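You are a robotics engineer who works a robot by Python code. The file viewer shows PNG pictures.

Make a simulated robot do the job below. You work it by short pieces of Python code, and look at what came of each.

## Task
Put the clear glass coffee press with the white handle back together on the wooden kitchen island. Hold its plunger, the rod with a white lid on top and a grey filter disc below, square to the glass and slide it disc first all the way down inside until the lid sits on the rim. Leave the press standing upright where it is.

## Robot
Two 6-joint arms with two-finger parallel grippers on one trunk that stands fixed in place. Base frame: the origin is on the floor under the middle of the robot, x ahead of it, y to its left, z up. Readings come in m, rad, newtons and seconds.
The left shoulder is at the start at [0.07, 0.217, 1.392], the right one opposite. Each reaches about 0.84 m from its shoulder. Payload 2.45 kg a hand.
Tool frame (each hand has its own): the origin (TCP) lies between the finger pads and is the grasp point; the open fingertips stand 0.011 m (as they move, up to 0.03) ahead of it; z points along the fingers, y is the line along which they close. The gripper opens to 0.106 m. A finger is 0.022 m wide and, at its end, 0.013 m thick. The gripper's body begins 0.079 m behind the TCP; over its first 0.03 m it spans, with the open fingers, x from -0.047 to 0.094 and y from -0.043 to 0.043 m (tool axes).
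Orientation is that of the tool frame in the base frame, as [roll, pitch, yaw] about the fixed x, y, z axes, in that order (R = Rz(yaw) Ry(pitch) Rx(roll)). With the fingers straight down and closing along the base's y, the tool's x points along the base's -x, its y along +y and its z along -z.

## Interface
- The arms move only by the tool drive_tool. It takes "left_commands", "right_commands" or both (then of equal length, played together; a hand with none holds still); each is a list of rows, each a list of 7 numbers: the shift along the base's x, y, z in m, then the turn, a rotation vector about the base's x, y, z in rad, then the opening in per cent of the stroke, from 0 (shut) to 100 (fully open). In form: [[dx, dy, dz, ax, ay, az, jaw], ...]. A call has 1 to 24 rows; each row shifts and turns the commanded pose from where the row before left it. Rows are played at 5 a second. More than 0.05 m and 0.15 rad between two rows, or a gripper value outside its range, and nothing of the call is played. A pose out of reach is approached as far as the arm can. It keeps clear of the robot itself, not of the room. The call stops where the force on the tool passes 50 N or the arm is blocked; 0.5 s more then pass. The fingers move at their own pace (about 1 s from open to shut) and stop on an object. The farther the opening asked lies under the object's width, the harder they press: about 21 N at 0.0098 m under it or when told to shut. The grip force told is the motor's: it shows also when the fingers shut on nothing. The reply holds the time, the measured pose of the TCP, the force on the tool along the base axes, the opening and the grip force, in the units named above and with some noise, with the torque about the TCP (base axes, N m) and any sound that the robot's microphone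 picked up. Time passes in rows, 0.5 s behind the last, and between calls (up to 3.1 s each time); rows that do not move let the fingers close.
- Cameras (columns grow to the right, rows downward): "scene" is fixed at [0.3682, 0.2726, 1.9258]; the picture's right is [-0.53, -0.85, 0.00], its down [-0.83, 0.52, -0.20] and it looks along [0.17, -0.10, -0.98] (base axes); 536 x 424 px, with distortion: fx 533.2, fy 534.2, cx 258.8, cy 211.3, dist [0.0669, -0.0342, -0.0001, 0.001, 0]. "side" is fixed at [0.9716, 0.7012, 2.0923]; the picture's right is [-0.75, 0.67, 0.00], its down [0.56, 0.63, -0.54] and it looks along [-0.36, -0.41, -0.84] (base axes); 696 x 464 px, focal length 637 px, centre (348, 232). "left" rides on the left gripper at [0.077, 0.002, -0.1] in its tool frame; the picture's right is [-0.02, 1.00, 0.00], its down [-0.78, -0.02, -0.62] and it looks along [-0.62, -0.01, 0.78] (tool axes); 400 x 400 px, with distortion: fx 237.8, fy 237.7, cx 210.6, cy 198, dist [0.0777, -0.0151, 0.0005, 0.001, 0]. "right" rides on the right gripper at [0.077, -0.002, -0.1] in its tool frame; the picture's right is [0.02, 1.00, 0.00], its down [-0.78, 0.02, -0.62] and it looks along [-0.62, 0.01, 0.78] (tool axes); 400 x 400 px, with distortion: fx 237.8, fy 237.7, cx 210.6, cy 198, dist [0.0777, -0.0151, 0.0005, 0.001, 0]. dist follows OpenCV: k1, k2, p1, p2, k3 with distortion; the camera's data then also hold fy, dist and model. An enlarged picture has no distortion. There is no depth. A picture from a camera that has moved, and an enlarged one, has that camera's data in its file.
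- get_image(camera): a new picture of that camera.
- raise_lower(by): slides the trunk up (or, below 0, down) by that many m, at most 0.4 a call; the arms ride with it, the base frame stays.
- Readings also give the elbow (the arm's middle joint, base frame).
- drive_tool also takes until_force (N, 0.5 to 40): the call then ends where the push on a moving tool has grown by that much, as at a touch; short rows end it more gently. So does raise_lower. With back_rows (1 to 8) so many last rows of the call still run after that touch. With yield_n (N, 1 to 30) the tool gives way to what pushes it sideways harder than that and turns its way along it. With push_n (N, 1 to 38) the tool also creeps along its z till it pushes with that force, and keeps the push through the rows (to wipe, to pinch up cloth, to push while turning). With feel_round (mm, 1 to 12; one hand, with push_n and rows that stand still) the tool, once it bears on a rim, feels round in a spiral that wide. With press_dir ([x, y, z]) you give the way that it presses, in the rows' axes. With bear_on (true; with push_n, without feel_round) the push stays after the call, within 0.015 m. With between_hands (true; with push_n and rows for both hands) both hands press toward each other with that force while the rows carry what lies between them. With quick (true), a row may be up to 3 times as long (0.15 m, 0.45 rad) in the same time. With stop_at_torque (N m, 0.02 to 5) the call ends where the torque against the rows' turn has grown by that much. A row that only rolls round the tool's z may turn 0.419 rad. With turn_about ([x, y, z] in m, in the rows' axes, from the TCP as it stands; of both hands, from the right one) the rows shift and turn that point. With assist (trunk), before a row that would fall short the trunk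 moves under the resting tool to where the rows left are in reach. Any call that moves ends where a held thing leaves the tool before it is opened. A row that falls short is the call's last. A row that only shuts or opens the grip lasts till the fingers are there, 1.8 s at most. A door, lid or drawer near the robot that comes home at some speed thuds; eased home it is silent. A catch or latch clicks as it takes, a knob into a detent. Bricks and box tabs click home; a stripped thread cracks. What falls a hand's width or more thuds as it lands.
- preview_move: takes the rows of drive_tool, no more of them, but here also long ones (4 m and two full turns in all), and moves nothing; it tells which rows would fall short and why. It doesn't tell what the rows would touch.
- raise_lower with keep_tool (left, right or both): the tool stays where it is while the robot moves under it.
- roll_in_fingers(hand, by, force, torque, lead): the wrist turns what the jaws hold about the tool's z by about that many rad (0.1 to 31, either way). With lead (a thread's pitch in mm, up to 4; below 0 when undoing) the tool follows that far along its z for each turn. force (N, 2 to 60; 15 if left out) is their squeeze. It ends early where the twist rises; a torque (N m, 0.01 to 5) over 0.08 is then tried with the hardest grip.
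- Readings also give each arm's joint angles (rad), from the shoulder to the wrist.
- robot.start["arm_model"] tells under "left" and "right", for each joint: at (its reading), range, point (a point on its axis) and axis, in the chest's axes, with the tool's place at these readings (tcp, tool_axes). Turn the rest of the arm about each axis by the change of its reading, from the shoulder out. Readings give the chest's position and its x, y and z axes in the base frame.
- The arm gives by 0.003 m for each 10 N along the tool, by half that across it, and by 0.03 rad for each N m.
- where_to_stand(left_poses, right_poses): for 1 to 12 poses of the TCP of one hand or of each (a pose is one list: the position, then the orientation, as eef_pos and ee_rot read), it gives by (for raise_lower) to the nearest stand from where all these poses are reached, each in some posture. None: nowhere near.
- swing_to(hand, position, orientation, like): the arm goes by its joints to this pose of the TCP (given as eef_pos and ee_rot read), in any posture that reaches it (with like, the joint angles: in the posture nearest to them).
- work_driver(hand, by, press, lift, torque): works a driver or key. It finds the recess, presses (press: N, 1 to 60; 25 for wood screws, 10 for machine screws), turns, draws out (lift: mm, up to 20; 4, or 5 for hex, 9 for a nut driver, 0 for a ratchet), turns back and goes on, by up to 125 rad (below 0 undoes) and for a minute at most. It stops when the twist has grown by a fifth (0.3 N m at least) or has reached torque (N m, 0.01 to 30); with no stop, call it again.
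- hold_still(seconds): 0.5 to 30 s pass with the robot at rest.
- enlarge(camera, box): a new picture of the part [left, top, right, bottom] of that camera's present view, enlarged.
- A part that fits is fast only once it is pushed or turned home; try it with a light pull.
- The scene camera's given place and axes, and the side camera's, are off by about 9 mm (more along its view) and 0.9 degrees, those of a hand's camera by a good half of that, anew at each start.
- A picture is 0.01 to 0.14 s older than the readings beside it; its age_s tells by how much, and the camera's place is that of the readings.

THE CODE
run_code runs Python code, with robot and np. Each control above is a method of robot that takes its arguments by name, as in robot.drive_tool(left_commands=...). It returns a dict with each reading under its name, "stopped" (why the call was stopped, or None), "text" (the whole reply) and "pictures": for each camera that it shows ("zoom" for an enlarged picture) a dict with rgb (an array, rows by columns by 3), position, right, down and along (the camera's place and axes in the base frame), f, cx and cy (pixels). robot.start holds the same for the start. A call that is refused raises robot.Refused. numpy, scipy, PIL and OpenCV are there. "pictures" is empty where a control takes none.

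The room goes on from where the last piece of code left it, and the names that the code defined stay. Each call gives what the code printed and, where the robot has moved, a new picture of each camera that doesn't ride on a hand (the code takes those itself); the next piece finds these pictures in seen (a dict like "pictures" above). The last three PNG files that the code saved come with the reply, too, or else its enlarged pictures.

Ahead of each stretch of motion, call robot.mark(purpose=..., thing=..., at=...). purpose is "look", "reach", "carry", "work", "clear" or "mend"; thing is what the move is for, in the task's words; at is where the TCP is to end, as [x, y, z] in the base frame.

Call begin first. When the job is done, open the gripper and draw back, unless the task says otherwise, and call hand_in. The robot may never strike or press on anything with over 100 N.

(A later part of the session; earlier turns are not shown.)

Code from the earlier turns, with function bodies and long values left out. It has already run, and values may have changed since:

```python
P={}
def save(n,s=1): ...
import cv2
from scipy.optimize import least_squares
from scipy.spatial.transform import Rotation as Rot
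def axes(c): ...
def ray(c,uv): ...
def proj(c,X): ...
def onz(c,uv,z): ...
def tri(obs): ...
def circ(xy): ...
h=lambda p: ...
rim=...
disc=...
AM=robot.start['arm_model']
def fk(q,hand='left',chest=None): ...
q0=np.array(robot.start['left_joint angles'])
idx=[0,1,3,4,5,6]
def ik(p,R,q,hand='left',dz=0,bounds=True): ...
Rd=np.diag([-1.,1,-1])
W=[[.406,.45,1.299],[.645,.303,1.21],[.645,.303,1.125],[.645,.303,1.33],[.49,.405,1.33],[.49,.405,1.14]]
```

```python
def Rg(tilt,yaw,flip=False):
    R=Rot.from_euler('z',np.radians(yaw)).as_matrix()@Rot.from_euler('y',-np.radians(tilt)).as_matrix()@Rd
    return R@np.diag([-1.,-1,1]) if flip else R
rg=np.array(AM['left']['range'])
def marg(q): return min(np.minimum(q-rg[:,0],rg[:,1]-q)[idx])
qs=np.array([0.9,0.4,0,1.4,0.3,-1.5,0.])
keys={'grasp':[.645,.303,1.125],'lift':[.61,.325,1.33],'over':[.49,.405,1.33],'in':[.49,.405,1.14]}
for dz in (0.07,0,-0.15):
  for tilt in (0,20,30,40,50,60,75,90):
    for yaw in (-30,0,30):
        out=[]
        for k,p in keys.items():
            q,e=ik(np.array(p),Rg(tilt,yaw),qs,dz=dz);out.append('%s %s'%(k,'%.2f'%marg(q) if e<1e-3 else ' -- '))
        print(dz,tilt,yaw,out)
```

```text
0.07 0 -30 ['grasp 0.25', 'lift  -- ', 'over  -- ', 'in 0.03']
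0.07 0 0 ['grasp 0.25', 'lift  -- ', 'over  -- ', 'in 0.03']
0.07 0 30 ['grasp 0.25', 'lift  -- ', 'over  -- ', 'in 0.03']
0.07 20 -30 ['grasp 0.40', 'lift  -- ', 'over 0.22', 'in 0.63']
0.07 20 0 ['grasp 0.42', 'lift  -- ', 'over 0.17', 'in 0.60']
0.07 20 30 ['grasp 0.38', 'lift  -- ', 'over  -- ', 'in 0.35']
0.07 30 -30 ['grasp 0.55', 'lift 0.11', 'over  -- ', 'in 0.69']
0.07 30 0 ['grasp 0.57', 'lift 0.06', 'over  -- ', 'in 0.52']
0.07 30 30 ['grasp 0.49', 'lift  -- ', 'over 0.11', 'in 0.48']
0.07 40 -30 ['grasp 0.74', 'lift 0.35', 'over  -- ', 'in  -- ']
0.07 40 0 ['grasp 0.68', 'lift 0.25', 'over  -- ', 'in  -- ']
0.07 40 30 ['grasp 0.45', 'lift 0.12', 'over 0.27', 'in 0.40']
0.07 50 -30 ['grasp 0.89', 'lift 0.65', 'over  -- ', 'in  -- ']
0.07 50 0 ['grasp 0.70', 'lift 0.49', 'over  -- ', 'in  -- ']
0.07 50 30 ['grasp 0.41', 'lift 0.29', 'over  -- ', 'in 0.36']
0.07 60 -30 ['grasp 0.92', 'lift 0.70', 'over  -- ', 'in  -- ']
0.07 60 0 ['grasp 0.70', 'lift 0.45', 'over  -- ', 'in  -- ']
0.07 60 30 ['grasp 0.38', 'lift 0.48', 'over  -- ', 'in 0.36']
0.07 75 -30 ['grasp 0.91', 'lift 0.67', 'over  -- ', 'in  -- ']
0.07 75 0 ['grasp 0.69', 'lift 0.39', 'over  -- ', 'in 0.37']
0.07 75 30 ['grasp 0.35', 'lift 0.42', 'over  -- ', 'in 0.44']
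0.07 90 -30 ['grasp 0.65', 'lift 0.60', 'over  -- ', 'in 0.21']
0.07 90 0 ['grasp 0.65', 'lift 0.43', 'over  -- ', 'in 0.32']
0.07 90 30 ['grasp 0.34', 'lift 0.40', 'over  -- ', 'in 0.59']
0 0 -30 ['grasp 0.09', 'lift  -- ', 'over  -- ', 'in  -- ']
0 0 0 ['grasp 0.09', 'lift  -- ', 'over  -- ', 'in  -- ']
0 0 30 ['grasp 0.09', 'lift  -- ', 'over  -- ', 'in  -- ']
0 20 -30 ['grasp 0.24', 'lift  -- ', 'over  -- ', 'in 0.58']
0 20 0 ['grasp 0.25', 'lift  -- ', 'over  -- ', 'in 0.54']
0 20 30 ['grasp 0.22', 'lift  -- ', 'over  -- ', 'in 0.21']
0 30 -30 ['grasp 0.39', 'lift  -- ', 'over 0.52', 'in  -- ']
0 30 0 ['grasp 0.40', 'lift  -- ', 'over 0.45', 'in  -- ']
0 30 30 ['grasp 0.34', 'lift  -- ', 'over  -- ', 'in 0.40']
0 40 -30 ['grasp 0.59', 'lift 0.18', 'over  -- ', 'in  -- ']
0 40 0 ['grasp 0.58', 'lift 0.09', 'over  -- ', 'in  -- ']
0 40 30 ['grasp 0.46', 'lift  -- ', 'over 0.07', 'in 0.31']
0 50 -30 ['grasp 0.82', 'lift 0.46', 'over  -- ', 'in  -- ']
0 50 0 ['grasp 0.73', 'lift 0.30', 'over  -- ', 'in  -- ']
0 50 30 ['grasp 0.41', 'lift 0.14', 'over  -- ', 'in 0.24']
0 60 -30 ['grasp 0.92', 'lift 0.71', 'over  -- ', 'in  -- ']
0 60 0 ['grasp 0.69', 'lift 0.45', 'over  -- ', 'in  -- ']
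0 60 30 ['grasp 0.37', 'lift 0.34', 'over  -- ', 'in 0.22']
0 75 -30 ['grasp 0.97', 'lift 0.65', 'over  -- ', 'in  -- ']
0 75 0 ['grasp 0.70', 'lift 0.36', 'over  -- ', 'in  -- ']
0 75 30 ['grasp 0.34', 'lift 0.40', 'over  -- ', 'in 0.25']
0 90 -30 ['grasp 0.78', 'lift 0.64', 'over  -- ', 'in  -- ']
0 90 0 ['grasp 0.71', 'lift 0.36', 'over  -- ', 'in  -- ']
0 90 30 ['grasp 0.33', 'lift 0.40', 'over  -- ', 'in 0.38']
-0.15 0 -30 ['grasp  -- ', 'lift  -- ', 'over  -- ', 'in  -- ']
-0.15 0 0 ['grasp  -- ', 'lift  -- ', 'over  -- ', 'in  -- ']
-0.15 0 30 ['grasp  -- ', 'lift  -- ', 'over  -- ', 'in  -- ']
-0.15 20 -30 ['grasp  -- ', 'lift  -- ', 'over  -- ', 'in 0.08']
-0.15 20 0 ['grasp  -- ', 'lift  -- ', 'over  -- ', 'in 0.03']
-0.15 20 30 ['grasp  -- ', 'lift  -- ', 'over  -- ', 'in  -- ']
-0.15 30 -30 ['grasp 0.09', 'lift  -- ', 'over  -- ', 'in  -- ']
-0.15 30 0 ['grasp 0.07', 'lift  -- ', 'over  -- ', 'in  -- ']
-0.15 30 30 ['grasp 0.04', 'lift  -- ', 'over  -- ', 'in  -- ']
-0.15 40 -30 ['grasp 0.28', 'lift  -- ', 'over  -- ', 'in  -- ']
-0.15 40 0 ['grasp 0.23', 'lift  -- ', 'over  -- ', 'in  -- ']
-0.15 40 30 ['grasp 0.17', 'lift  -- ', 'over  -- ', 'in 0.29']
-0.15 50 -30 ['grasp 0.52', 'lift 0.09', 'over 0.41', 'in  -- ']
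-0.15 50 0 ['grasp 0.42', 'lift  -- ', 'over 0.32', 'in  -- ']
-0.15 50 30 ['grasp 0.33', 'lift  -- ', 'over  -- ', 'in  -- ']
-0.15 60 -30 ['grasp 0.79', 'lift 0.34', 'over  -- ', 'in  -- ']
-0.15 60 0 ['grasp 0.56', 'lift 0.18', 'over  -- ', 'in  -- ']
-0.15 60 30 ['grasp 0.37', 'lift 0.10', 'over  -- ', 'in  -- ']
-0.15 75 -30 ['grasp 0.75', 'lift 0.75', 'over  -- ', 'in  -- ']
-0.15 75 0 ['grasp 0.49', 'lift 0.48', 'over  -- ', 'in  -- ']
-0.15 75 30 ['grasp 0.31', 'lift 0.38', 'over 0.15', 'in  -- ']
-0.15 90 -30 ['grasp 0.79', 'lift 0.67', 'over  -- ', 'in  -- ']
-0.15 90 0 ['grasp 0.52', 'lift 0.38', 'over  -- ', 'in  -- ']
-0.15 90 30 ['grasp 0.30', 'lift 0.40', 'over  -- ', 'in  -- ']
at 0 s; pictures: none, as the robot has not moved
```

```python
import time
m=AM['left'];AX=np.array(m['axis']);PT=np.array(m['point']);AT=np.array(m['at'])
C0=np.array(robot.start['chest axes']).T;c0=np.array(robot.start['chest position'])
def rod(a,t):
    K=np.array([[0,-a[2],a[1]],[a[2],0,-a[0]],[-a[1],a[0],0]]);return np.eye(3)+np.sin(t)*K+(1-np.cos(t))*K@K
AXn={i:AX[i]/np.linalg.norm(AX[i]) for i in idx}
def fkj(q,dz=0):
    R=C0.copy();t=c0+[0,0,dz];A=[];Pp=[]
    for i in idx:
        A.append(R@AXn[i]);Pp.append(R@PT[i]+t)
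        S=rod(AXn[i],q[i]-AT[i]);t=t+R@(PT[i]-S@PT[i]);R=R@S
    p=R@np.array(m['tcp'])+t;A=np.array(A);Pp=np.array(Pp)
    return p,R@np.array(m['tool_axes']).T,np.r_[np.cross(A,p-Pp).T,0.3*A.T],Pp
def ik2(p,R,q,dz=0,n=40):
    q=q.copy()
    for _ in range(n):
        pp,RR,J,_=fkj(q,dz);e=np.r_[p-pp,0.3*cv2.Rodrigues(R@RR.T)[0][:,0]]
        if np.linalg.norm(e)<1e-5:break
        d=J.T@np.linalg.solve(J@J.T+1e-6*np.eye(6),e);d*=min(1,0.4/np.abs(d).max());q[idx]+=d
    q=(q+np.pi)%(2*np.pi)-np.pi
    return q,np.linalg.norm(e),np.linalg.svd(J)[1][-1]
rng=np.random.default_rng(0)
def allik(p,R,dz=0,N=25):
    S=[]
    for _ in range(N):
        q,e,s=ik2(np.array(p),R,rng.uniform(rg[:,0],rg[:,1]),dz)
        if e<1e-4 and marg(q)>-0.15 and not any(np.abs(q-a[0]).max()<.02 for a in S):S.append((q,s))
    return S
t=time.time()
for dz,tilt,yaw in((0.07,25,-20),(0.07,30,0),(0.07,35,20),(0.07,40,30),(0,45,30),(0,50,45),(0,90,45),(0,30,-30)):
    print('==',dz,tilt,yaw)
    for k,p in keys.items():
        for q,s in allik(p,Rg(tilt,yaw),dz): print('  ',k,q.round(2),'m %.2f s %.3f'%(marg(q),s))
print(time.time()-t)
```

```text
== 0.07 25 -20
   grasp [ 0.57  0.3   0.    1.35  0.44 -1.52 -0.39] m 0.49 s 0.118
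   lift [-0.55  2.7   0.    1.58 -0.2   0.61  2.62] m -0.13 s 0.086
   lift [ 0.84  0.45  0.    1.58  0.61 -2.   -0.25] m 0.01 s 0.102
   lift [-0.55  2.7   0.    1.58  2.94 -0.61 -0.52] m -0.13 s 0.086
   in [-0.13  1.23  0.    1.86  1.24 -1.1  -0.09] m 0.65 s 0.035
   in [-0.58  1.92  0.    1.86  1.72 -0.48 -0.01] m 0.57 s 0.032
   in [-0.13  1.23  0.    1.86 -1.9   1.1   3.06] m -0.14 s 0.035
== 0.07 30 0
   grasp [ 0.47  0.25  0.    1.49  0.25 -1.44 -0.02] m 0.57 s 0.133
   lift [ 0.75  0.4   0.    1.73  0.42 -1.95  0.07] m 0.06 s 0.099
   in [-0.29  1.36  0.    1.99  1.01 -0.92  0.52] m 0.52 s 0.020
   in [-0.53  1.78  0.    1.99 -2.06  0.58 -2.33] m 0.38 s 0.020
   in [-0.52  1.78  0.    1.99  1.08 -0.59  0.81] m 0.52 s 0.020
   in [-0.29  1.36  0.    1.99 -2.14  0.93 -2.62] m 0.03 s 0.020
== 0.07 35 20
   grasp [ 0.43  0.13  0.    1.54 -0.07 -1.39  0.32] m 0.53 s 0.135
   lift [ 0.71  0.27  0.    1.81  0.07 -1.94  0.28] m 0.07 s 0.099
   in [-0.21  1.08  0.    2.08  0.59 -1.2   0.87] m 0.43 s 0.039
   in [-0.68  2.07  0.    2.08  0.63 -0.64  1.79] m 0.43 s 0.036
== 0.07 40 30
   grasp [ 0.4   0.05  0.    1.55 -0.29 -1.33  0.5 ] m 0.45 s 0.133
   lift [ 0.68  0.16  0.    1.85 -0.17 -1.89  0.35] m 0.12 s 0.101
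   over [ 0.17  1.44  0.    2.24  0.93 -1.51  1.16] m 0.27 s 0.007
   over [ 0.07  1.7   0.    2.24  1.04 -1.31  1.29] m 0.27 s 0.007
   in [-0.79  2.28  0.    2.11  0.48 -0.76  2.28] m 0.29 s 0.051
   in [-0.17  0.86  0.    2.11  0.31 -1.33  0.95] m 0.40 s 0.051
   in [-0.79  2.28  0.    2.11 -2.66  0.76 -0.86] m 0.20 s 0.051
== 0 45 30
   grasp [ 0.43  0.03  0.    1.69 -0.33 -1.42  0.45] m 0.44 s 0.127
   lift [ 0.81  0.14  0.    1.86 -0.24 -1.94  0.28] m 0.06 s 0.099
   over [ 0.43  1.26  0.    2.25  0.86 -1.75  1.01] m 0.25 s 0.016
   over [ 0.19  1.88  0.    2.25  1.18 -1.26  1.31] m 0.26 s 0.018
   in [-0.47  1.93  0.    2.24 -2.57  0.99 -1.3 ] m -0.03 s 0.021
   in [-0.19  1.22  0.    2.24  0.45 -1.33  1.22] m 0.27 s 0.021
   in [-0.47  1.93  0.    2.24  0.58 -0.99  1.84] m 0.27 s 0.021
== 0 50 45
   grasp [ 0.46 -0.1   0.    1.6  -0.68 -1.39  0.69] m 0.30 s 0.130
   lift [ 0.8  -0.04  0.    1.81 -0.64 -1.85  0.37] m 0.15 s 0.116
   over [ 0.55  0.66  0.    2.26  0.09 -2.13  0.71] m -0.12 s 0.037
   over [-0.05  2.48  0.    2.26 -1.86  1.   -1.27] m -0.04 s 0.053
   over [-0.05  2.48  0.    2.26  1.28 -1.    1.87] m 0.08 s 0.053
   in [-0.69  2.54  0.    2.22 -2.45  0.99 -0.57] m -0.03 s 0.060
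   in [-0.02  0.6   0.    2.22 -0.09 -1.62  0.95] m 0.29 s 0.052
   in [-0.69  2.54  0.    2.22  0.7  -0.99  2.57] m 0.02 s 0.060
== 0 90 45
   grasp [ 0.24 -0.18  0.    1.45 -1.63 -0.81  1.4 ] m 0.22 s 0.083
   grasp [ 0.24 -0.18  0.    1.46  1.51  0.81 -1.74] m 0.15 s 0.083
   lift [ 0.37 -0.23  0.    1.97 -1.15 -0.96  0.59] m 0.18 s 0.096
   lift [ 0.37 -0.22  0.    1.97  2.    0.96 -2.55] m 0.00 s 0.096
   over [ 0.02  0.49  0.    2.42 -0.68 -1.36  0.81] m 0.09 s 0.039
   over [-0.47  2.65  0.    2.42  0.49 -1.62  2.67] m -0.09 s 0.036
   in [-0.29  0.21  0.    2.07  1.94  0.9  -1.83] m 0.06 s 0.088
   in [-0.29  0.21  0.    2.07 -1.2  -0.9   1.31] m 0.44 s 0.088
== 0 30 -30
   grasp [ 0.62  0.39  0.    1.43  0.64 -1.61 -0.51] m 0.39 s 0.115
   lift [ 0.99  0.49  0.    1.52  0.76 -2.04 -0.36] m -0.03 s 0.098
   lift [-0.44  2.65  0.    1.52 -0.09  0.76  2.36] m -0.08 s 0.091
   over [ 0.42  1.5   0.    1.83  1.74 -1.48 -0.22] m 0.52 s 0.007
   over [ 0.32  1.64  0.    1.83  1.85 -1.35 -0.25] m 0.65 s 0.007
2.816190004348755
at 0 s; pictures: none, as the robot has not moved
```

```python
qB=np.array([-0.3,2.3,0,1.6,2.4,-1.0,0.]);qA=np.array([0.3,0.3,0,1.8,-0.3,-1.4,0.8])
def col(xy,zs,tilt,yaw,dz,qi):
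    q=qi.copy();M=9;S=9
    for z in zs:
        q,e,s=ik2(np.r_[xy,z],Rg(tilt,yaw),q,dz)
        if e>1e-4:return '   --    '
        M=min(M,marg(q));S=min(S,s)
    return '%5.2f/%.2f'%(M,s if False else S)
for nm,qi,yaws in(('B',qB,(-30,-45,-60,-75,-90,-110)),('A',qA,(0,30,45,60,75,90))):
  for dz in (0.06,0,-0.1,-0.2):
    for tilt in (20,30,40,50,60):
        print(nm,dz,tilt,'PL',[col([.645,.303],np.linspace(1.125,1.25,4),tilt,y,dz,qi) for y in yaws],'GL',[col([.49,.405],np.linspace(1.33,1.14,6),tilt,y,dz,qi) for y in yaws])
```

```text
B 0.06 20 PL ['-0.28/0.09', '-0.27/0.09', '-0.27/0.08', '-0.28/0.06', '-0.30/0.04', '   --    '] GL [' 0.50/0.03', ' 0.45/0.04', ' 0.22/0.05', ' 0.05/0.06', '-0.05/0.07', '-0.11/0.08']
B 0.06 30 PL ['-0.21/0.06', '-0.19/0.08', '-0.20/0.08', '-0.23/0.06', '-0.51/0.01', '   --    '] GL ['   --    ', '   --    ', ' 0.04/0.03', '-0.18/0.05', '-0.28/0.07', '-0.25/0.07']
B 0.06 40 PL ['-0.14/0.04', '-0.12/0.07', '-0.14/0.08', '-0.32/0.05', '   --    ', '   --    '] GL ['   --    ', '   --    ', '   --    ', '-0.26/0.05', '-0.25/0.07', '-0.28/0.06']
B 0.06 50 PL ['-0.08/0.04', '-0.08/0.08', '-0.22/0.07', '-0.47/0.03', '   --    ', '   --    '] GL ['   --    ', '   --    ', '   --    ', '-0.24/0.05', '-0.20/0.06', '-0.42/0.03']
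B 0.06 60 PL ['-0.06/0.05', '-0.16/0.08', '-0.32/0.07', '   --    ', '   --    ', '   --    '] GL ['   --    ', '   --    ', '   --    ', '-0.27/0.04', '-0.36/0.05', '   --    ']
B 0 20 PL ['-0.27/0.09', '-0.25/0.09', '-0.25/0.08', '-0.26/0.07', '-0.28/0.05', '   --    '] GL [' 0.41/0.03', ' 0.37/0.04', ' 0.29/0.05', ' 0.17/0.06', ' 0.08/0.07', '-0.00/0.08']
B 0 30 PL ['-0.19/0.07', '-0.17/0.09', '-0.18/0.08', '-0.20/0.07', '-0.24/0.04', '   --    '] GL ['   --    ', '   --    ', ' 0.30/0.03', ' 0.04/0.05', '-0.13/0.07', '-0.20/0.08']
B 0 40 PL ['-0.10/0.05', '-0.09/0.08', '-0.11/0.08', '-0.15/0.06', '   --    ', '   --    '] GL ['   --    ', '   --    ', '   --    ', '-0.18/0.05', '-0.26/0.07', '-0.28/0.07']
B 0 50 PL ['-0.03/0.04', '-0.02/0.08', '-0.06/0.08', '-0.23/0.05', '   --    ', '   --    '] GL ['   --    ', '   --    ', '   --    ', '-0.27/0.05', '-0.21/0.06', '-0.17/0.05']
B 0 60 PL [' 0.02/0.04', ' 0.02/0.09', '-0.11/0.08', '-0.37/0.04', '   --    ', '   --    '] GL ['   --    ', '   --    ', '   --    ', '-0.27/0.04', '-0.10/0.06', '-0.58/0.00']
B -0.1 20 PL ['-0.30/0.09', '-0.28/0.08', '-0.28/0.07', '-0.29/0.05', '-0.31/0.02', '   --    '] GL [' 0.16/0.03', ' 0.15/0.04', ' 0.09/0.05', ' 0.01/0.06', '-0.04/0.07', '-0.07/0.08']
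B -0.1 30 PL ['-0.21/0.10', '-0.19/0.09', '-0.20/0.07', '-0.22/0.05', '   --    ', '   --    '] GL ['   --    ', '   --    ', ' 0.05/0.03', '-0.08/0.06', '-0.17/0.07', '-0.22/0.07']
B -0.1 40 PL ['-0.12/0.07', '-0.10/0.09', '-0.12/0.08', '-0.16/0.06', '   --    ', '   --    '] GL ['   --    ', '   --    ', '   --    ', '-0.17/0.05', '-0.26/0.07', '-0.28/0.05']
B -0.1 50 PL ['-0.01/0.05', '-0.00/0.09', '-0.04/0.08', '-0.10/0.06', '   --    ', '   --    '] GL ['   --    ', '   --    ', '   --    ', '-0.27/0.05', '-0.21/0.07', '-0.25/0.03']
B -0.1 60 PL [' 0.11/0.04', ' 0.09/0.09', ' 0.02/0.08', '-0.06/0.06', '   --    ', '   --    '] GL ['   --    ', '   --    ', '   --    ', '-0.28/0.04', '-0.03/0.06', '   --    ']
B -0.2 20 PL ['-0.34/0.06', '-0.32/0.05', '-0.32/0.03', '   --    ', '   --    ', '   --    '] GL ['-0.03/0.06', '-0.03/0.07', '-0.09/0.07', '-0.14/0.07', '-0.18/0.05', '-0.21/0.03']
B -0.2 30 PL ['-0.27/0.08', '-0.25/0.07', '-0.25/0.05', '   --    ', '   --    ', '   --    '] GL [' 0.08/0.02', '-0.05/0.04', '-0.16/0.06', '-0.26/0.06', '-0.26/0.04', '   --    ']
B -0.2 40 PL ['-0.19/0.09', '-0.17/0.08', '-0.18/0.06', '   --    ', '   --    ', '   --    '] GL ['   --    ', '   --    ', '-0.22/0.04', '-0.27/0.06', '-0.28/0.03', '   --    ']
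B -0.2 50 PL ['-0.09/0.07', '-0.08/0.09', '-0.10/0.07', '-0.15/0.02', '   --    ', '   --    '] GL ['   --    ', '   --    ', '   --    ', '-0.24/0.05', '-0.20/0.03', '   --    ']
B -0.2 60 PL [' 0.01/0.05', ' 0.01/0.09', '-0.03/0.07', '-0.10/0.03', '   --    ', '   --    '] GL ['   --    ', '   --    ', '   --    ', '-0.26/0.05', '-0.19/0.03', '   --    ']
A 0.06 20 PL [' 0.11/0.12', ' 0.08/0.12', ' 0.06/0.11', ' 0.04/0.10', ' 0.02/0.09', '-0.00/0.07'] GL [' 0.13/0.03', '-0.15/0.05', '-0.28/0.06', '-0.37/0.06', '-0.44/0.07', '-0.48/0.07']
A 0.06 30 PL [' 0.25/0.12', ' 0.19/0.13', ' 0.17/0.13', ' 0.13/0.11', ' 0.08/0.09', ' 0.04/0.07'] GL ['   --    ', ' 0.07/0.03', '-0.19/0.05', '-0.32/0.06', '-0.37/0.07', '-0.41/0.08']
A 0.06 40 PL [' 0.42/0.11', ' 0.34/0.13', ' 0.31/0.13', ' 0.25/0.11', ' 0.17/0.09', ' 0.10/0.06'] GL ['   --    ', '   --    ', '-0.08/0.04', '-0.21/0.06', '-0.25/0.08', '-0.29/0.10']
A 0.06 50 PL [' 0.63/0.11', ' 0.41/0.12', ' 0.30/0.12', ' 0.24/0.11', ' 0.23/0.09', ' 0.15/0.04'] GL ['   --    ', '   --    ', ' 0.03/0.04', '-0.06/0.06', '-0.07/0.09', '-0.12/0.12']
A 0.06 60 PL [' 0.60/0.10', ' 0.37/0.11', ' 0.24/0.11', ' 0.18/0.10', ' 0.18/0.08', ' 0.20/0.00'] GL ['   --    ', '   --    ', ' 0.15/0.03', ' 0.16/0.06', ' 0.15/0.10', ' 0.05/0.13']
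A 0 20 PL ['-0.00/0.12', '-0.02/0.12', '-0.04/0.12', '-0.05/0.11', '-0.07/0.10', '-0.09/0.08'] GL ['-0.14/0.03', '-0.34/0.05', '-0.43/0.06', '-0.50/0.06', '-0.54/0.07', '-0.57/0.07']
A 0 30 PL [' 0.12/0.12', ' 0.08/0.13', ' 0.06/0.13', ' 0.03/0.12', '-0.01/0.10', '-0.04/0.08'] GL ['   --    ', '-0.17/0.03', '-0.35/0.05', '-0.43/0.06', '-0.46/0.07', '-0.48/0.08']
A 0 40 PL [' 0.28/0.11', ' 0.21/0.12', ' 0.19/0.13', ' 0.15/0.12', ' 0.09/0.10', ' 0.02/0.07'] GL ['   --    ', '   --    ', '-0.24/0.04', '-0.32/0.06', '-0.32/0.08', '-0.34/0.10']
A 0 50 PL [' 0.48/0.10', ' 0.39/0.12', ' 0.30/0.13', ' 0.24/0.12', ' 0.20/0.10', ' 0.08/0.06'] GL ['   --    ', '   --    ', '-0.12/0.04', '-0.16/0.06', '-0.14/0.09', '-0.17/0.12']
A 0 60 PL [' 0.56/0.09', ' 0.37/0.11', ' 0.23/0.12', ' 0.17/0.11', ' 0.18/0.09', ' 0.15/0.05'] GL ['   --    ', '   --    ', ' 0.02/0.03', ' 0.05/0.06', ' 0.07/0.10', ' 0.01/0.13']
A -0.1 20 PL ['-0.13/0.11', '-0.15/0.11', '-0.15/0.10', '-0.16/0.09', '-0.16/0.08', '-0.16/0.06'] GL ['-0.47/0.03', '-0.56/0.05', '-0.59/0.06', '-0.60/0.06', '-0.61/0.07', '-0.62/0.07']
A -0.1 30 PL ['-0.04/0.12', '-0.07/0.13', '-0.07/0.12', '-0.09/0.11', '-0.11/0.09', '-0.12/0.06'] GL ['   --    ', '-0.46/0.03', '-0.51/0.05', '-0.52/0.06', '-0.51/0.07', '-0.51/0.08']
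A -0.1 40 PL [' 0.09/0.11', ' 0.05/0.12', ' 0.04/0.13', ' 0.02/0.12', '-0.02/0.09', '-0.07/0.07'] GL ['   --    ', '   --    ', '-0.42/0.04', '-0.41/0.06', '-0.38/0.08', '-0.38/0.10']
A -0.1 50 PL [' 0.26/0.10', ' 0.20/0.12', ' 0.20/0.13', ' 0.17/0.12', ' 0.09/0.10', '-0.01/0.07'] GL ['   --    ', '   --    ', '-0.30/0.04', '-0.26/0.06', '-0.21/0.09', '-0.22/0.12']
A -0.1 60 PL [' 0.47/0.09', ' 0.37/0.11', ' 0.23/0.13', ' 0.17/0.12', ' 0.17/0.10', ' 0.07/0.07'] GL ['   --    ', '   --    ', '-0.16/0.03', '-0.07/0.06', '-0.01/0.10', '-0.04/0.13']
A -0.2 20 PL ['-0.18/0.08', '-0.18/0.08', '-0.18/0.07', '-0.17/0.06', '-0.17/0.03', '   --    '] GL ['-0.59/0.05', '-0.61/0.06', '-0.61/0.06', '-0.61/0.06', '-0.61/0.07', '-0.62/0.08']
A -0.2 30 PL ['-0.13/0.11', '-0.13/0.11', '-0.13/0.10', '-0.13/0.08', '-0.13/0.06', '   --    '] GL ['-0.49/0.02', '-0.54/0.05', '-0.54/0.05', '-0.52/0.06', '-0.51/0.07', '-0.51/0.09']
A -0.2 40 PL ['-0.04/0.11', '-0.05/0.13', '-0.04/0.11', '-0.05/0.10', '-0.07/0.07', '-0.08/0.02'] GL ['   --    ', '-0.46/0.03', '-0.45/0.04', '-0.41/0.06', '-0.38/0.08', '-0.38/0.11']
A -0.2 50 PL [' 0.09/0.10', ' 0.07/0.12', ' 0.09/0.13', ' 0.07/0.11', ' 0.02/0.08', '-0.03/0.04'] GL ['   --    ', '   --    ', '-0.34/0.04', '-0.27/0.06', '-0.22/0.09', '-0.22/0.12']
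A -0.2 60 PL [' 0.26/0.09', ' 0.23/0.11', ' 0.23/0.13', ' 0.18/0.11', ' 0.14/0.09', ' 0.02/0.05'] GL ['   --    ', '   --    ', '-0.21/0.03', '-0.11/0.06', '-0.04/0.10', '-0.06/0.13']
at 0 s; pictures: none, as the robot has not moved
```

```python
qF=np.array([0.3,0.1,0,1.8,-0.8,-1.2,-2.3])
for dz in (0,0.05):
  for tilt in (65,72,80,90):
    for nm,xy,zs,yaws in(('PL',[.645,.303],(1.125,1.32),(30,45,60)),('GL',[.49,.405],(1.32,1.14),(60,75,90))):
      for yaw in yaws:
        o=[]
        for z in zs:
            R=Rg(tilt,yaw,True);q,e,s=ik2(np.r_[xy,z]-0.012*R[:,2],R,qF,dz);o.append('%s m%.2f s%.2f'%(q[idx].round(2),marg(q),s) if e<1e-4 else '--')
        print(dz,tilt,nm,yaw,*o)
```

```text
0 65 PL 30 [ 0.21 -0.07  1.81 -0.62 -1.01 -2.6 ] m0.33 s0.11 [ 0.6  -0.08  1.96 -0.55 -1.48 -2.89] m0.11 s0.10
0 65 PL 45 [ 0.32 -0.2   1.65 -0.98 -1.12 -2.35] m0.20 s0.11 [ 0.67 -0.24  1.8  -0.93 -1.46 -2.72] m0.16 s0.12
0 65 PL 60 [ 0.47 -0.25  1.42 -1.22 -1.3  -2.08] m0.15 s0.11 [ 0.78 -0.29  1.57 -1.19 -1.55 -2.48] m0.11 s0.12
0 65 GL 60 [ 0.45  0.08  2.27 -0.86 -1.81 -2.73] m0.20 s0.06 [-0.01  0.06  2.13 -0.87 -1.43 -2.27] m0.38 s0.09
0 65 GL 75 [ 0.54 -0.07  2.07 -1.19 -1.79 -2.63] m0.22 s0.10 [ 0.14 -0.06  1.95 -1.12 -1.56 -2.16] m0.34 s0.12
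0 65 GL 90 [ 0.66 -0.08  1.85 -1.38 -1.9  -2.47] m0.11 s0.13 [ 0.31 -0.07  1.73 -1.25 -1.75 -2.  ] m0.25 s0.14
0 72 PL 30 [ 0.16 -0.09  1.8  -0.75 -0.85 -2.5 ] m0.31 s0.10 [ 0.51 -0.12  2.   -0.61 -1.31 -2.87] m0.13 s0.10
0 72 PL 45 [ 0.27 -0.22  1.63 -1.14 -0.99 -2.23] m0.18 s0.10 [ 0.59 -0.28  1.83 -1.02 -1.3  -2.69] m0.12 s0.12
0 72 PL 60 [ 0.43 -0.27  1.38 -1.37 -1.22 -1.98] m0.13 s0.11 [ 0.71 -0.32  1.59 -1.31 -1.42 -2.43] m0.08 s0.12
0 72 GL 60 [ 0.35  0.    2.29 -0.97 -1.61 -2.71] m0.22 s0.07 [-0.07  0.    2.1  -1.03 -1.28 -2.2 ] m0.40 s0.09
0 72 GL 75 [ 0.46 -0.13  2.09 -1.3  -1.63 -2.59] m0.27 s0.10 [ 0.1  -0.1   1.91 -1.27 -1.45 -2.08] m0.30 s0.12
0 72 GL 90 [ 0.59 -0.12  1.85 -1.48 -1.78 -2.42] m0.23 s0.13 [ 0.28 -0.1   1.68 -1.38 -1.68 -1.95] m0.30 s0.13
0 80 PL 30 [ 0.11 -0.1   1.75 -0.96 -0.68 -2.32] m0.30 s0.08 [ 0.42 -0.14  2.02 -0.68 -1.1  -2.83] m0.17 s0.10
0 80 PL 45 [ 0.23 -0.23  1.58 -1.35 -0.88 -2.05] m0.17 s0.09 [ 0.5  -0.31  1.84 -1.13 -1.12 -2.62] m0.09 s0.11
0 80 PL 60 [ 0.41 -0.27  1.32 -1.55 -1.16 -1.83] m0.13 s0.10 [ 0.64 -0.35  1.6  -1.44 -1.28 -2.35] m0.05 s0.12
0 80 GL 60 [ 0.24 -0.06  2.3  -1.08 -1.4  -2.65] m0.21 s0.07 [-0.12 -0.04  2.05 -1.23 -1.14 -2.07] m0.36 s0.10
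0 80 GL 75 [ 0.37 -0.18  2.09 -1.41 -1.46 -2.51] m0.22 s0.10 [ 0.06 -0.12  1.86 -1.43 -1.35 -1.97] m0.28 s0.13
0 80 GL 90 [ 0.52 -0.15  1.84 -1.6  -1.65 -2.36] m0.25 s0.14 [ 0.25 -0.12  1.62 -1.52 -1.62 -1.87] m0.28 s0.13
0 90 PL 30 [ 0.08 -0.09  1.66 -1.37 -0.54 -1.91] m0.31 s0.06 [ 0.32 -0.15  2.01 -0.8  -0.85 -2.71] m0.25 s0.09
0 90 PL 45 [ 0.21 -0.21  1.49 -1.66 -0.81 -1.75] m0.19 s0.08 [ 0.41 -0.31  1.83 -1.29 -0.91 -2.46] m0.09 s0.09
0 90 PL 60 [ 0.4  -0.26  1.21 -1.79 -1.14 -1.63] m0.14 s0.09 [ 0.56 -0.35  1.58 -1.62 -1.13 -2.21] m0.05 s0.11
0 90 GL 60 [ 0.13 -0.09  2.28 -1.22 -1.18 -2.5 ] m0.23 s0.07 [-0.15 -0.05  1.96 -1.48 -1.05 -1.85] m0.35 s0.10
0 90 GL 75 [ 0.28 -0.19  2.07 -1.55 -1.29 -2.37] m0.21 s0.11 [ 0.03 -0.12  1.76 -1.63 -1.29 -1.8 ] m0.28 s0.12
0 90 GL 90 [ 0.44 -0.16  1.82 -1.73 -1.53 -2.26] m0.24 s0.14 [ 0.23 -0.12  1.52 -1.69 -1.58 -1.75] m0.28 s0.12
0.05 65 PL 30 [ 0.17 -0.06  1.71 -0.67 -0.89 -2.5 ] m0.34 s0.10 [ 0.48 -0.08  1.96 -0.55 -1.36 -2.83] m0.17 s0.10
0.05 65 PL 45 [ 0.28 -0.18  1.55 -1.03 -1.04 -2.22] m0.22 s0.11 [ 0.56 -0.24  1.8  -0.93 -1.37 -2.65] m0.16 s0.12
0.05 65 PL 60 [ 0.44 -0.23  1.31 -1.24 -1.24 -1.95] m0.17 s0.10 [ 0.68 -0.29  1.57 -1.2  -1.48 -2.4 ] m0.11 s0.12
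0.05 65 GL 60 [ 0.29  0.08  2.27 -0.85 -1.71 -2.61] m0.25 s0.06 [-0.08  0.05  2.04 -0.91 -1.33 -2.15] m0.45 s0.10
0.05 65 GL 75 [ 0.41 -0.07  2.07 -1.17 -1.73 -2.51] m0.28 s0.10 [ 0.08 -0.05  1.86 -1.12 -1.49 -2.02] m0.35 s0.12
0.05 65 GL 90 [ 0.54 -0.08  1.85 -1.34 -1.86 -2.35] m0.14 s0.13 [ 0.26 -0.06  1.64 -1.22 -1.7  -1.87] m0.30 s0.13
0.05 72 PL 30 [ 0.12 -0.08  1.68 -0.84 -0.75 -2.36] m0.32 s0.09 [ 0.39 -0.11  1.98 -0.62 -1.19 -2.8 ] m0.20 s0.10
0.05 72 PL 45 [ 0.24 -0.2   1.51 -1.21 -0.93 -2.07] m0.21 s0.09 [ 0.48 -0.27  1.81 -1.03 -1.21 -2.6 ] m0.13 s0.12
0.05 72 PL 60 [ 0.41 -0.24  1.26 -1.4  -1.18 -1.83] m0.16 s0.10 [ 0.61 -0.32  1.58 -1.32 -1.36 -2.34] m0.08 s0.12
0.05 72 GL 60 [ 0.2   0.    2.28 -0.97 -1.52 -2.58] m0.24 s0.07 [-0.12  0.    1.99 -1.08 -1.2  -2.05] m0.40 s0.11
0.05 72 GL 75 [ 0.33 -0.13  2.07 -1.28 -1.58 -2.46] m0.27 s0.10 [ 0.05 -0.09  1.81 -1.27 -1.4  -1.94] m0.31 s0.13
0.05 72 GL 90 [ 0.48 -0.12  1.84 -1.46 -1.75 -2.3 ] m0.26 s0.14 [ 0.24 -0.09  1.58 -1.36 -1.65 -1.81] m0.31 s0.13
0.05 80 PL 30 [ 0.09 -0.08  1.62 -1.12 -0.61 -2.1 ] m0.32 s0.07 [ 0.31 -0.13  1.99 -0.71 -0.99 -2.74] m0.27 s0.10
0.05 80 PL 45 [ 0.22 -0.2   1.45 -1.45 -0.85 -1.86] m0.20 s0.09 [ 0.4  -0.3   1.81 -1.16 -1.04 -2.5 ] m0.10 s0.10
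0.05 80 PL 60 [ 0.4  -0.24  1.17 -1.6  -1.15 -1.67] m0.16 s0.09 [ 0.55 -0.34  1.57 -1.47 -1.23 -2.24] m0.06 s0.11
0.05 80 GL 60 [ 0.11 -0.06  2.26 -1.1  -1.32 -2.49] m0.25 s0.07 [-0.15 -0.03  1.93 -1.29 -1.1  -1.9 ] m0.37 s0.11
0.05 80 GL 75 [ 0.26 -0.17  2.06 -1.41 -1.42 -2.37] m0.23 s0.11 [ 0.03 -0.11  1.73 -1.45 -1.34 -1.82] m0.29 s0.12
0.05 80 GL 90 [ 0.42 -0.15  1.81 -1.58 -1.64 -2.23] m0.25 s0.14 [ 0.23 -0.1   1.49 -1.5  -1.61 -1.72] m0.30 s0.12
0.05 90 PL 30 [ 0.08 -0.08  1.51 -1.62 -0.53 -1.61] m0.32 s0.06 [ 0.23 -0.14  1.95 -0.88 -0.74 -2.57] m0.26 s0.09
0.05 90 PL 45 [ 0.22 -0.19  1.33 -1.78 -0.83 -1.54] m0.21 s0.08 [ 0.33 -0.29  1.78 -1.37 -0.86 -2.3 ] m0.11 s0.09
0.05 90 PL 60 [ 0.42 -0.23  1.03 -1.83 -1.17 -1.45] m0.17 s0.08 [ 0.48 -0.33  1.53 -1.66 -1.12 -2.07] m0.07 s0.11
0.05 90 GL 60 [ 0.01 -0.08  2.22 -1.28 -1.12 -2.32] m0.29 s0.08 [-0.16 -0.04  1.81 -1.56 -1.04 -1.67] m0.36 s0.10
0.05 90 GL 75 [ 0.18 -0.18  2.02 -1.57 -1.28 -2.21] m0.23 s0.11 [ 0.02 -0.1   1.62 -1.66 -1.3  -1.65] m0.30 s0.12
0.05 90 GL 90 [ 0.35 -0.15  1.77 -1.72 -1.54 -2.12] m0.25 s0.13 [ 0.23 -0.1   1.37 -1.67 -1.59 -1.6 ] m0.30 s0.11
at 0 s; pictures: none, as the robot has not moved
```

```python
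def eul(R): return Rot.from_matrix(R).as_euler('xyz').tolist()
for tilt in (65,72):
  for nm,xy,zs,yaws in(('PL',[.645,.303],(1.125,1.32),(30,40,50)),('GL',[.49,.405],(1.32,1.14),(55,62,70,78))):
    for yaw in yaws:
        R=Rg(tilt,yaw,True)
        print(tilt,nm,yaw,[robot.where_to_stand(left_poses=[list(np.r_[xy,z]-0.012*R[:,2])+eul(R)])['text'].strip() for z in zs])
p0=np.array(robot.start['left_eef_pos']);R0=Rot.from_euler('xyz',robot.start['left_ee_rot']).as_matrix()
FL=h([[533,52],[586,228],[497,395],[387,271],[469,452],[348,698]]);FR=h([[250,52],[212,235],[305,398],[397,267],[332,455],[455,700]])
ct=R0.T@(P['fL']['position']-p0);print(ct)
for c,F,y in((P['fL'],FL,-.053),(P['fR'],FR,.053)):
    d=ray(c,F)@R0;print(ct+d*((y-ct[1])/d[:,1])[:,None])
print(ray(P['fL'],h([262,239]))@R0,ray(P['fR'],h([527,228]))@R0)
```

```text
65 PL 30 ['by: 0.0', 'by: 0.0']
65 PL 40 ['by: -0.1', 'by: 0.0']
65 PL 50 ['by: -0.2', 'by: 0.0']
65 GL 55 ['by: 0.0', 'by: 0.0']
65 GL 62 ['by: 0.0', 'by: 0.0']
65 GL 70 ['by: 0.0', 'by: 0.0']
65 GL 78 ['by: 0.0', 'by: 0.0']
72 PL 30 ['by: 0.0', 'by: 0.0']
72 PL 40 ['by: -0.2', 'by: 0.0']
72 PL 50 ['by: -0.3', 'by: -0.1']
72 GL 55 ['by: 0.0', 'by: 0.0']
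72 GL 62 ['by: 0.0', 'by: 0.0']
72 GL 70 ['by: 0.0', 'by: 0.0']
72 GL 78 ['by: 0.0', 'by: 0.0']
[ 0.0786  0.0022 -0.1003]
[[ 0.0084 -0.053   0.016 ]
 [-0.0135 -0.053   0.0156]
 [-0.0113 -0.053  -0.0116]
 [ 0.0101 -0.053  -0.0191]
 [-0.011  -0.053  -0.0188]
 [-0.01   -0.053  -0.0434]]
[[ 0.0078  0.053   0.0184]
 [-0.0137  0.053   0.0165]
 [-0.0106  0.053  -0.0114]
 [ 0.01    0.053  -0.0178]
 [-0.0106  0.053  -0.0183]
 [-0.0096  0.053  -0.0431]]
[[-0.5335 -0.5215  0.6659]] [[-0.5384  0.4931  0.6834]]
at 0 s; pictures: scene, side
```

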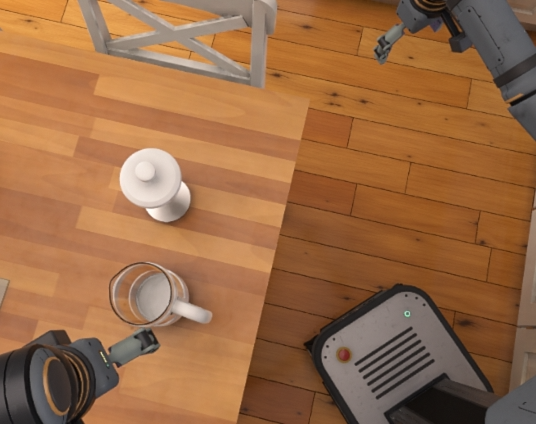

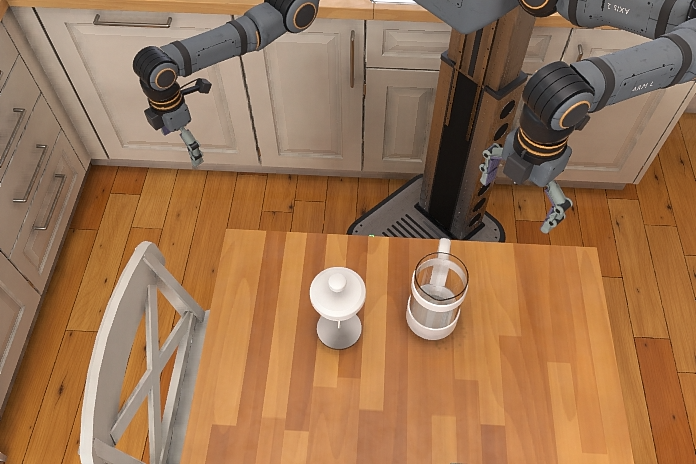

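```python
TILT=70
Rp=Rg(TILT,25,True)
K0=np.array([.645,.303,1.122])
for back,up in((0.11,0.04),(0.13,0.05)):
  pre=K0-back*Rp[:,2]+[0,0,up]
  qp,e,s=ik2(pre,Rp,qF);print(pre,qp,marg(qp),s)
  for t in np.linspace(0,1,13):
    p,R,J,Pp=fkj(q0*(1-t)+qp*t);print(round(t,2),p,R[:,2],'elbow',Pp[2],'off line %.3f'%np.linalg.norm(np.cross(p-p0,(pre-p0)/np.linalg.norm(pre-p0))))
  print(robot.where_to_stand(left_poses=[list(pre)+eul(Rp)])['text'])
```

```text
[0.5513 0.2593 1.1996] [-0.0263 -0.3755  0.      2.2503 -0.6365 -0.9594 -2.9868] 0.015208887708103802 0.06940093126083731
0.0 [0.4017 0.4486 1.3011] [ 0.0013  0.0001 -1.    ] elbow [0.0851 0.5031 1.4749] off line 0.004
0.08 [0.429  0.4468 1.2518] [ 0.093   0.0056 -0.9957] elbow [0.0955 0.5128 1.4214] off line 0.041
0.17 [0.4564 0.4349 1.2079] [ 0.197   0.0017 -0.9804] elbow [0.1041 0.5124 1.3666] off line 0.074
0.25 [0.4832 0.4146 1.1716] [ 0.3094 -0.0089 -0.9509] elbow [0.1107 0.5019 1.3126] off line 0.097
0.33 [0.5083 0.3883 1.1444] [ 0.425  -0.0213 -0.905 ] elbow [0.115  0.4818 1.2612] off line 0.109
0.42 [0.5307 0.3588 1.1273] [ 0.5383 -0.0294 -0.8422] elbow [0.1172 0.4526 1.2142] off line 0.111
0.5 [0.5495 0.3291 1.1202] [ 0.6437 -0.0262 -0.7649] elbow [0.1173 0.4153 1.1732] off line 0.103
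0.58 [0.5639 0.302  1.1222] [ 0.7355 -0.0056 -0.6775] elbow [0.1154 0.3713 1.1397] off line 0.089
0.67 [0.5731 0.28   1.1318] [ 0.8088  0.0366 -0.5869] elbow [0.1121 0.322  1.1149] off line 0.071
0.75 [0.5767 0.2645 1.1466] [ 0.8594  0.1017 -0.5011] elbow [0.1077 0.2692 1.0995] off line 0.050
0.83 [0.5742 0.2562 1.1644] [ 0.8843  0.1874 -0.4278] elbow [0.1026 0.2145 1.0942] off line 0.031
0.92 [0.5657 0.2549 1.1826] [ 0.8817  0.2885 -0.3735] elbow [0.0975 0.1599 1.099 ] off line 0.014
1.0 [0.5513 0.2593 1.1996] [ 0.8517  0.3971 -0.342 ] elbow [0.0928 0.1072 1.1139] off line 0.000
by: -0.3
[0.5343 0.2514 1.2165] [-0.0608 -0.5496  0.      2.3263 -0.6642 -0.9187  3.1385] -0.14812360417020848 0.05316701916713069
0.0 [0.4017 0.4486 1.3011] [ 0.0013  0.0001 -1.    ] elbow [0.0851 0.5031 1.4749] off line 0.005
0.08 [0.4295 0.4422 1.2474] [ 0.0935 -0.0073 -0.9956] elbow [0.0962 0.5131 1.417 ] off line 0.045
0.17 [0.4572 0.4242 1.2003] [ 0.2004 -0.0259 -0.9794] elbow [0.1052 0.5114 1.358 ] off line 0.082
0.25 [0.4839 0.3968 1.1626] [ 0.3173 -0.0522 -0.9469] elbow [0.1115 0.498  1.3   ] off line 0.107
0.33 [0.5087 0.3634 1.1362] [ 0.4385 -0.0796 -0.8952] elbow [0.1151 0.4735 1.2456] off line 0.118
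0.42 [0.5305 0.3277 1.1219] [ 0.5579 -0.0996 -0.824 ] elbow [0.116  0.4388 1.197 ] off line 0.117
0.5 [0.5484 0.2936 1.1195] [ 0.6687 -0.1031 -0.7364] elbow [0.1145 0.3954 1.156 ] off line 0.107
0.58 [0.5615 0.2649 1.1273] [ 0.7647 -0.0822 -0.6391] elbow [0.111  0.3448 1.1245] off line 0.088
0.67 [0.5691 0.2442 1.1427] [ 0.84   -0.0321 -0.5417] elbow [0.1059 0.2891 1.1036] off line 0.066
0.75 [0.5705 0.233  1.1624] [ 0.8893  0.0475 -0.4549] elbow [0.1001 0.2306 1.0942] off line 0.044
0.83 [0.5653 0.2314 1.183 ] [ 0.9088  0.152  -0.3885] elbow [0.0941 0.1715 1.0967] off line 0.026
0.92 [0.5531 0.2383 1.2018] [ 0.8963  0.2724 -0.3499] elbow [0.0887 0.1142 1.111 ] off line 0.011
1.0 [0.5343 0.2514 1.2165] [ 0.8517  0.3971 -0.342 ] elbow [0.0846 0.0609 1.1364] off line 0.000
by: -0.4
at 0 s; pictures: scene, side
```

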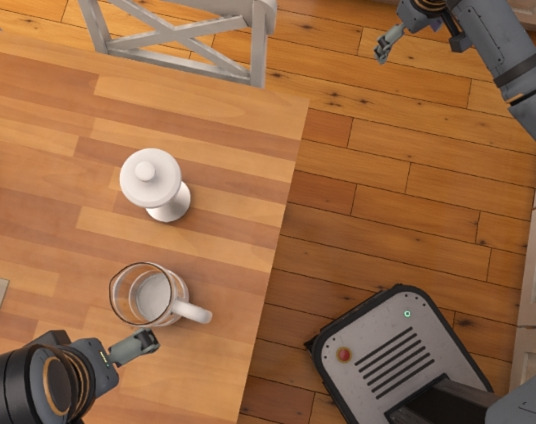

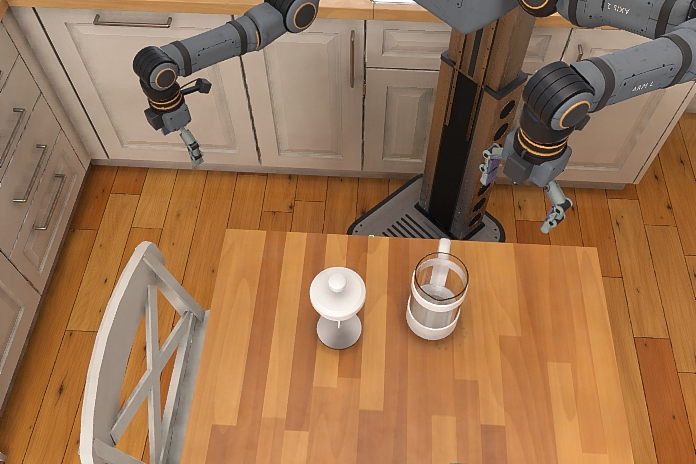

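```python
HP=np.array([[sx*.012,sy*.07,z] for sx in(-1,1) for sy in(-1,1) for z in(.02,-.05)]+[[x,y,-.079] for x in(-.047,.094) for y in(-.043,.043)])
for pre,tilt,yaw in(([.60,.29,1.27],50,25),([.61,.30,1.28],45,25),([.62,.30,1.27],55,25),([.61,.30,1.30],60,28),([.62,.30,1.25],40,25)):
  pre=np.array(pre);R=Rg(tilt,yaw,True)
  qp,e,s=ik2(pre,R,qF);print(pre,tilt,qp,marg(qp),s,robot.where_to_stand(left_poses=[list(pre)+eul(R)])['text'])
  L=[]
  for t in np.linspace(0,1,21):
    p,RR,J,Pp=fkj(q0*(1-t)+qp*t);L.append(np.r_[p,(p+HP@RR.T)[:,2].min()])
  L=np.array(L);print('   lowest',L[L[:,2].argmin()],L[:,3].min())
# approach check
for t in np.linspace(0,1,7):
    p=np.array([.61,.30,1.28])*(1-t)+np.array([.60,.282,1.15])*t;R=Rg(45+25*t,25-3*t,True)
    q,e,s=ik2(p,R,qF);print(p,q,robot.where_to_stand(left_poses=[list(p)+eul(R)])['text'])
```

```text
[0.6  0.29 1.27] 50 [ 0.5504  0.0182  0.      2.0248 -0.3172 -1.7439 -2.9018] 0.10019204844325724 0.08738206645404809 by: 0.0
   lowest [0.548  0.4072 1.2061 1.1528] 1.152844242547152
[0.61 0.3  1.28] 45 [ 0.6598  0.088   0.      1.9264 -0.2243 -1.8449 -2.878 ] 0.12401675903118825 0.09518947687570244 by: 0.0
   lowest [0.5443 0.4268 1.221  1.1697] 1.1697133094431025
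[0.62 0.3  1.27] 55 [ 0.5311  0.0436  0.      1.9871 -0.3134 -1.6087 -2.8756] 0.12640239849414714 0.09491172246411206 by: 0.0
   lowest [0.5588 0.4131 1.206  1.1503] 1.1502915428546623
[0.61 0.3  1.3 ] 60 [ 0.5365 -0.0263  0.      2.0461 -0.4425 -1.5841 -2.901 ] 0.10101332624306014 0.08971105129472587 by: 0.0
   lowest [0.5377 0.4265 1.2125 1.1588] 1.1561091049230772
[0.62 0.3  1.25] 40 [ 0.6635  0.1018  0.      1.834  -0.1801 -1.8427 -2.8488] 0.15316745005225796 0.10537925651135366 by: 0.0
   lowest [0.5564 0.4261 1.2095 1.1595] 1.1594528095293566
[0.61 0.3  1.28] [ 0.6598  0.088   0.      1.9264 -0.2243 -1.8449 -2.878 ] by: 0.0
[0.6083 0.297  1.2583] [ 0.5459  0.0643  0.      1.9862 -0.2602 -1.7206 -2.8744] by: 0.0
[0.6067 0.294  1.2367] [ 0.4331  0.0374  0.      2.0298 -0.2988 -1.5806 -2.8677] by: 0.0
[0.605 0.291 1.215] [ 0.3237  0.0093  0.      2.0561 -0.3393 -1.4266 -2.8556] by: 0.0
[0.6033 0.288  1.1933] [ 0.2205 -0.0178  0.      2.0642 -0.3823 -1.2613 -2.835 ] by: 0.0
[0.6017 0.285  1.1717] [ 0.1269 -0.0412  0.      2.0536 -0.4308 -1.0888 -2.801 ] by: 0.0
[0.6   0.282 1.15 ] [ 0.0459 -0.059   0.      2.0241 -0.4918 -0.9139 -2.7463] by: 0.0
at 0 s; pictures: scene, side
```

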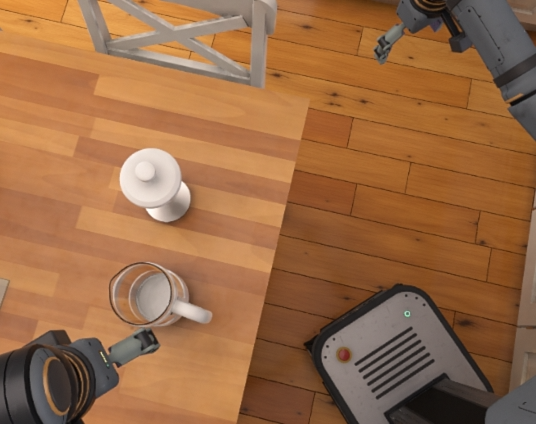

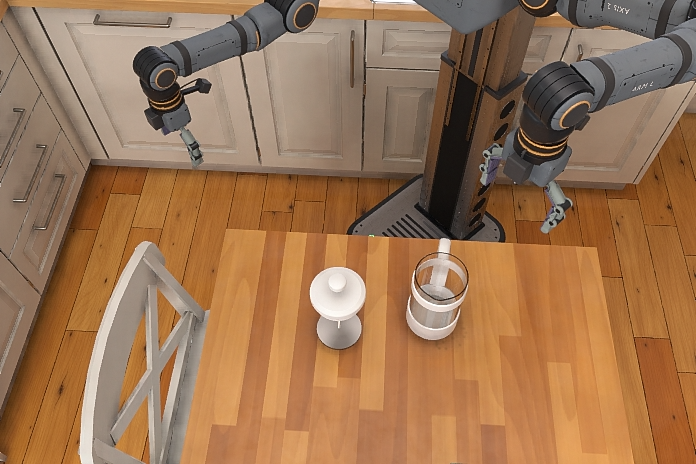

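```python
def zoom(name,cam,box):
    P[name]=robot.enlarge(camera=cam,box=[int(b) for b in box])['pictures']['zoom'];return P[name]
zoom('side_h0','side',[465,130,595,245]);zoom('scene_h0','scene',[85,315,175,385]);zoom('side_r0','side',[150,105,230,175]);zoom('scene_r0','scene',[360,5,440,75])
for i,b in enumerate(([0,0,140,140],[130,0,270,140],[260,0,400,140],[0,100,140,240],[130,130,270,270],[260,90,400,230])): zoom('l0_%d'%i,'left',b)
for i,b in enumerate(([180,220,380,353],[330,220,530,353],[450,220,650,353],[180,331,380,464],[330,331,530,464],[450,331,650,464])): zoom('si_%d'%i,'side',b)
for i,b in enumerate(([0,40,170,174],[150,60,320,194],[0,160,170,294],[130,170,300,304],[100,290,270,424])): zoom('sc_%d'%i,'scene',b)
r=robot.get_image(camera='left');print(r['text'],r.keys())
save('side_h0',2);save('scene_h0',2)
```

```text
taken dict_keys(['stopped', 'text', 'taken', 'pictures'])
at 0 s; pictures: side_h0.png, scene_h0.png
```

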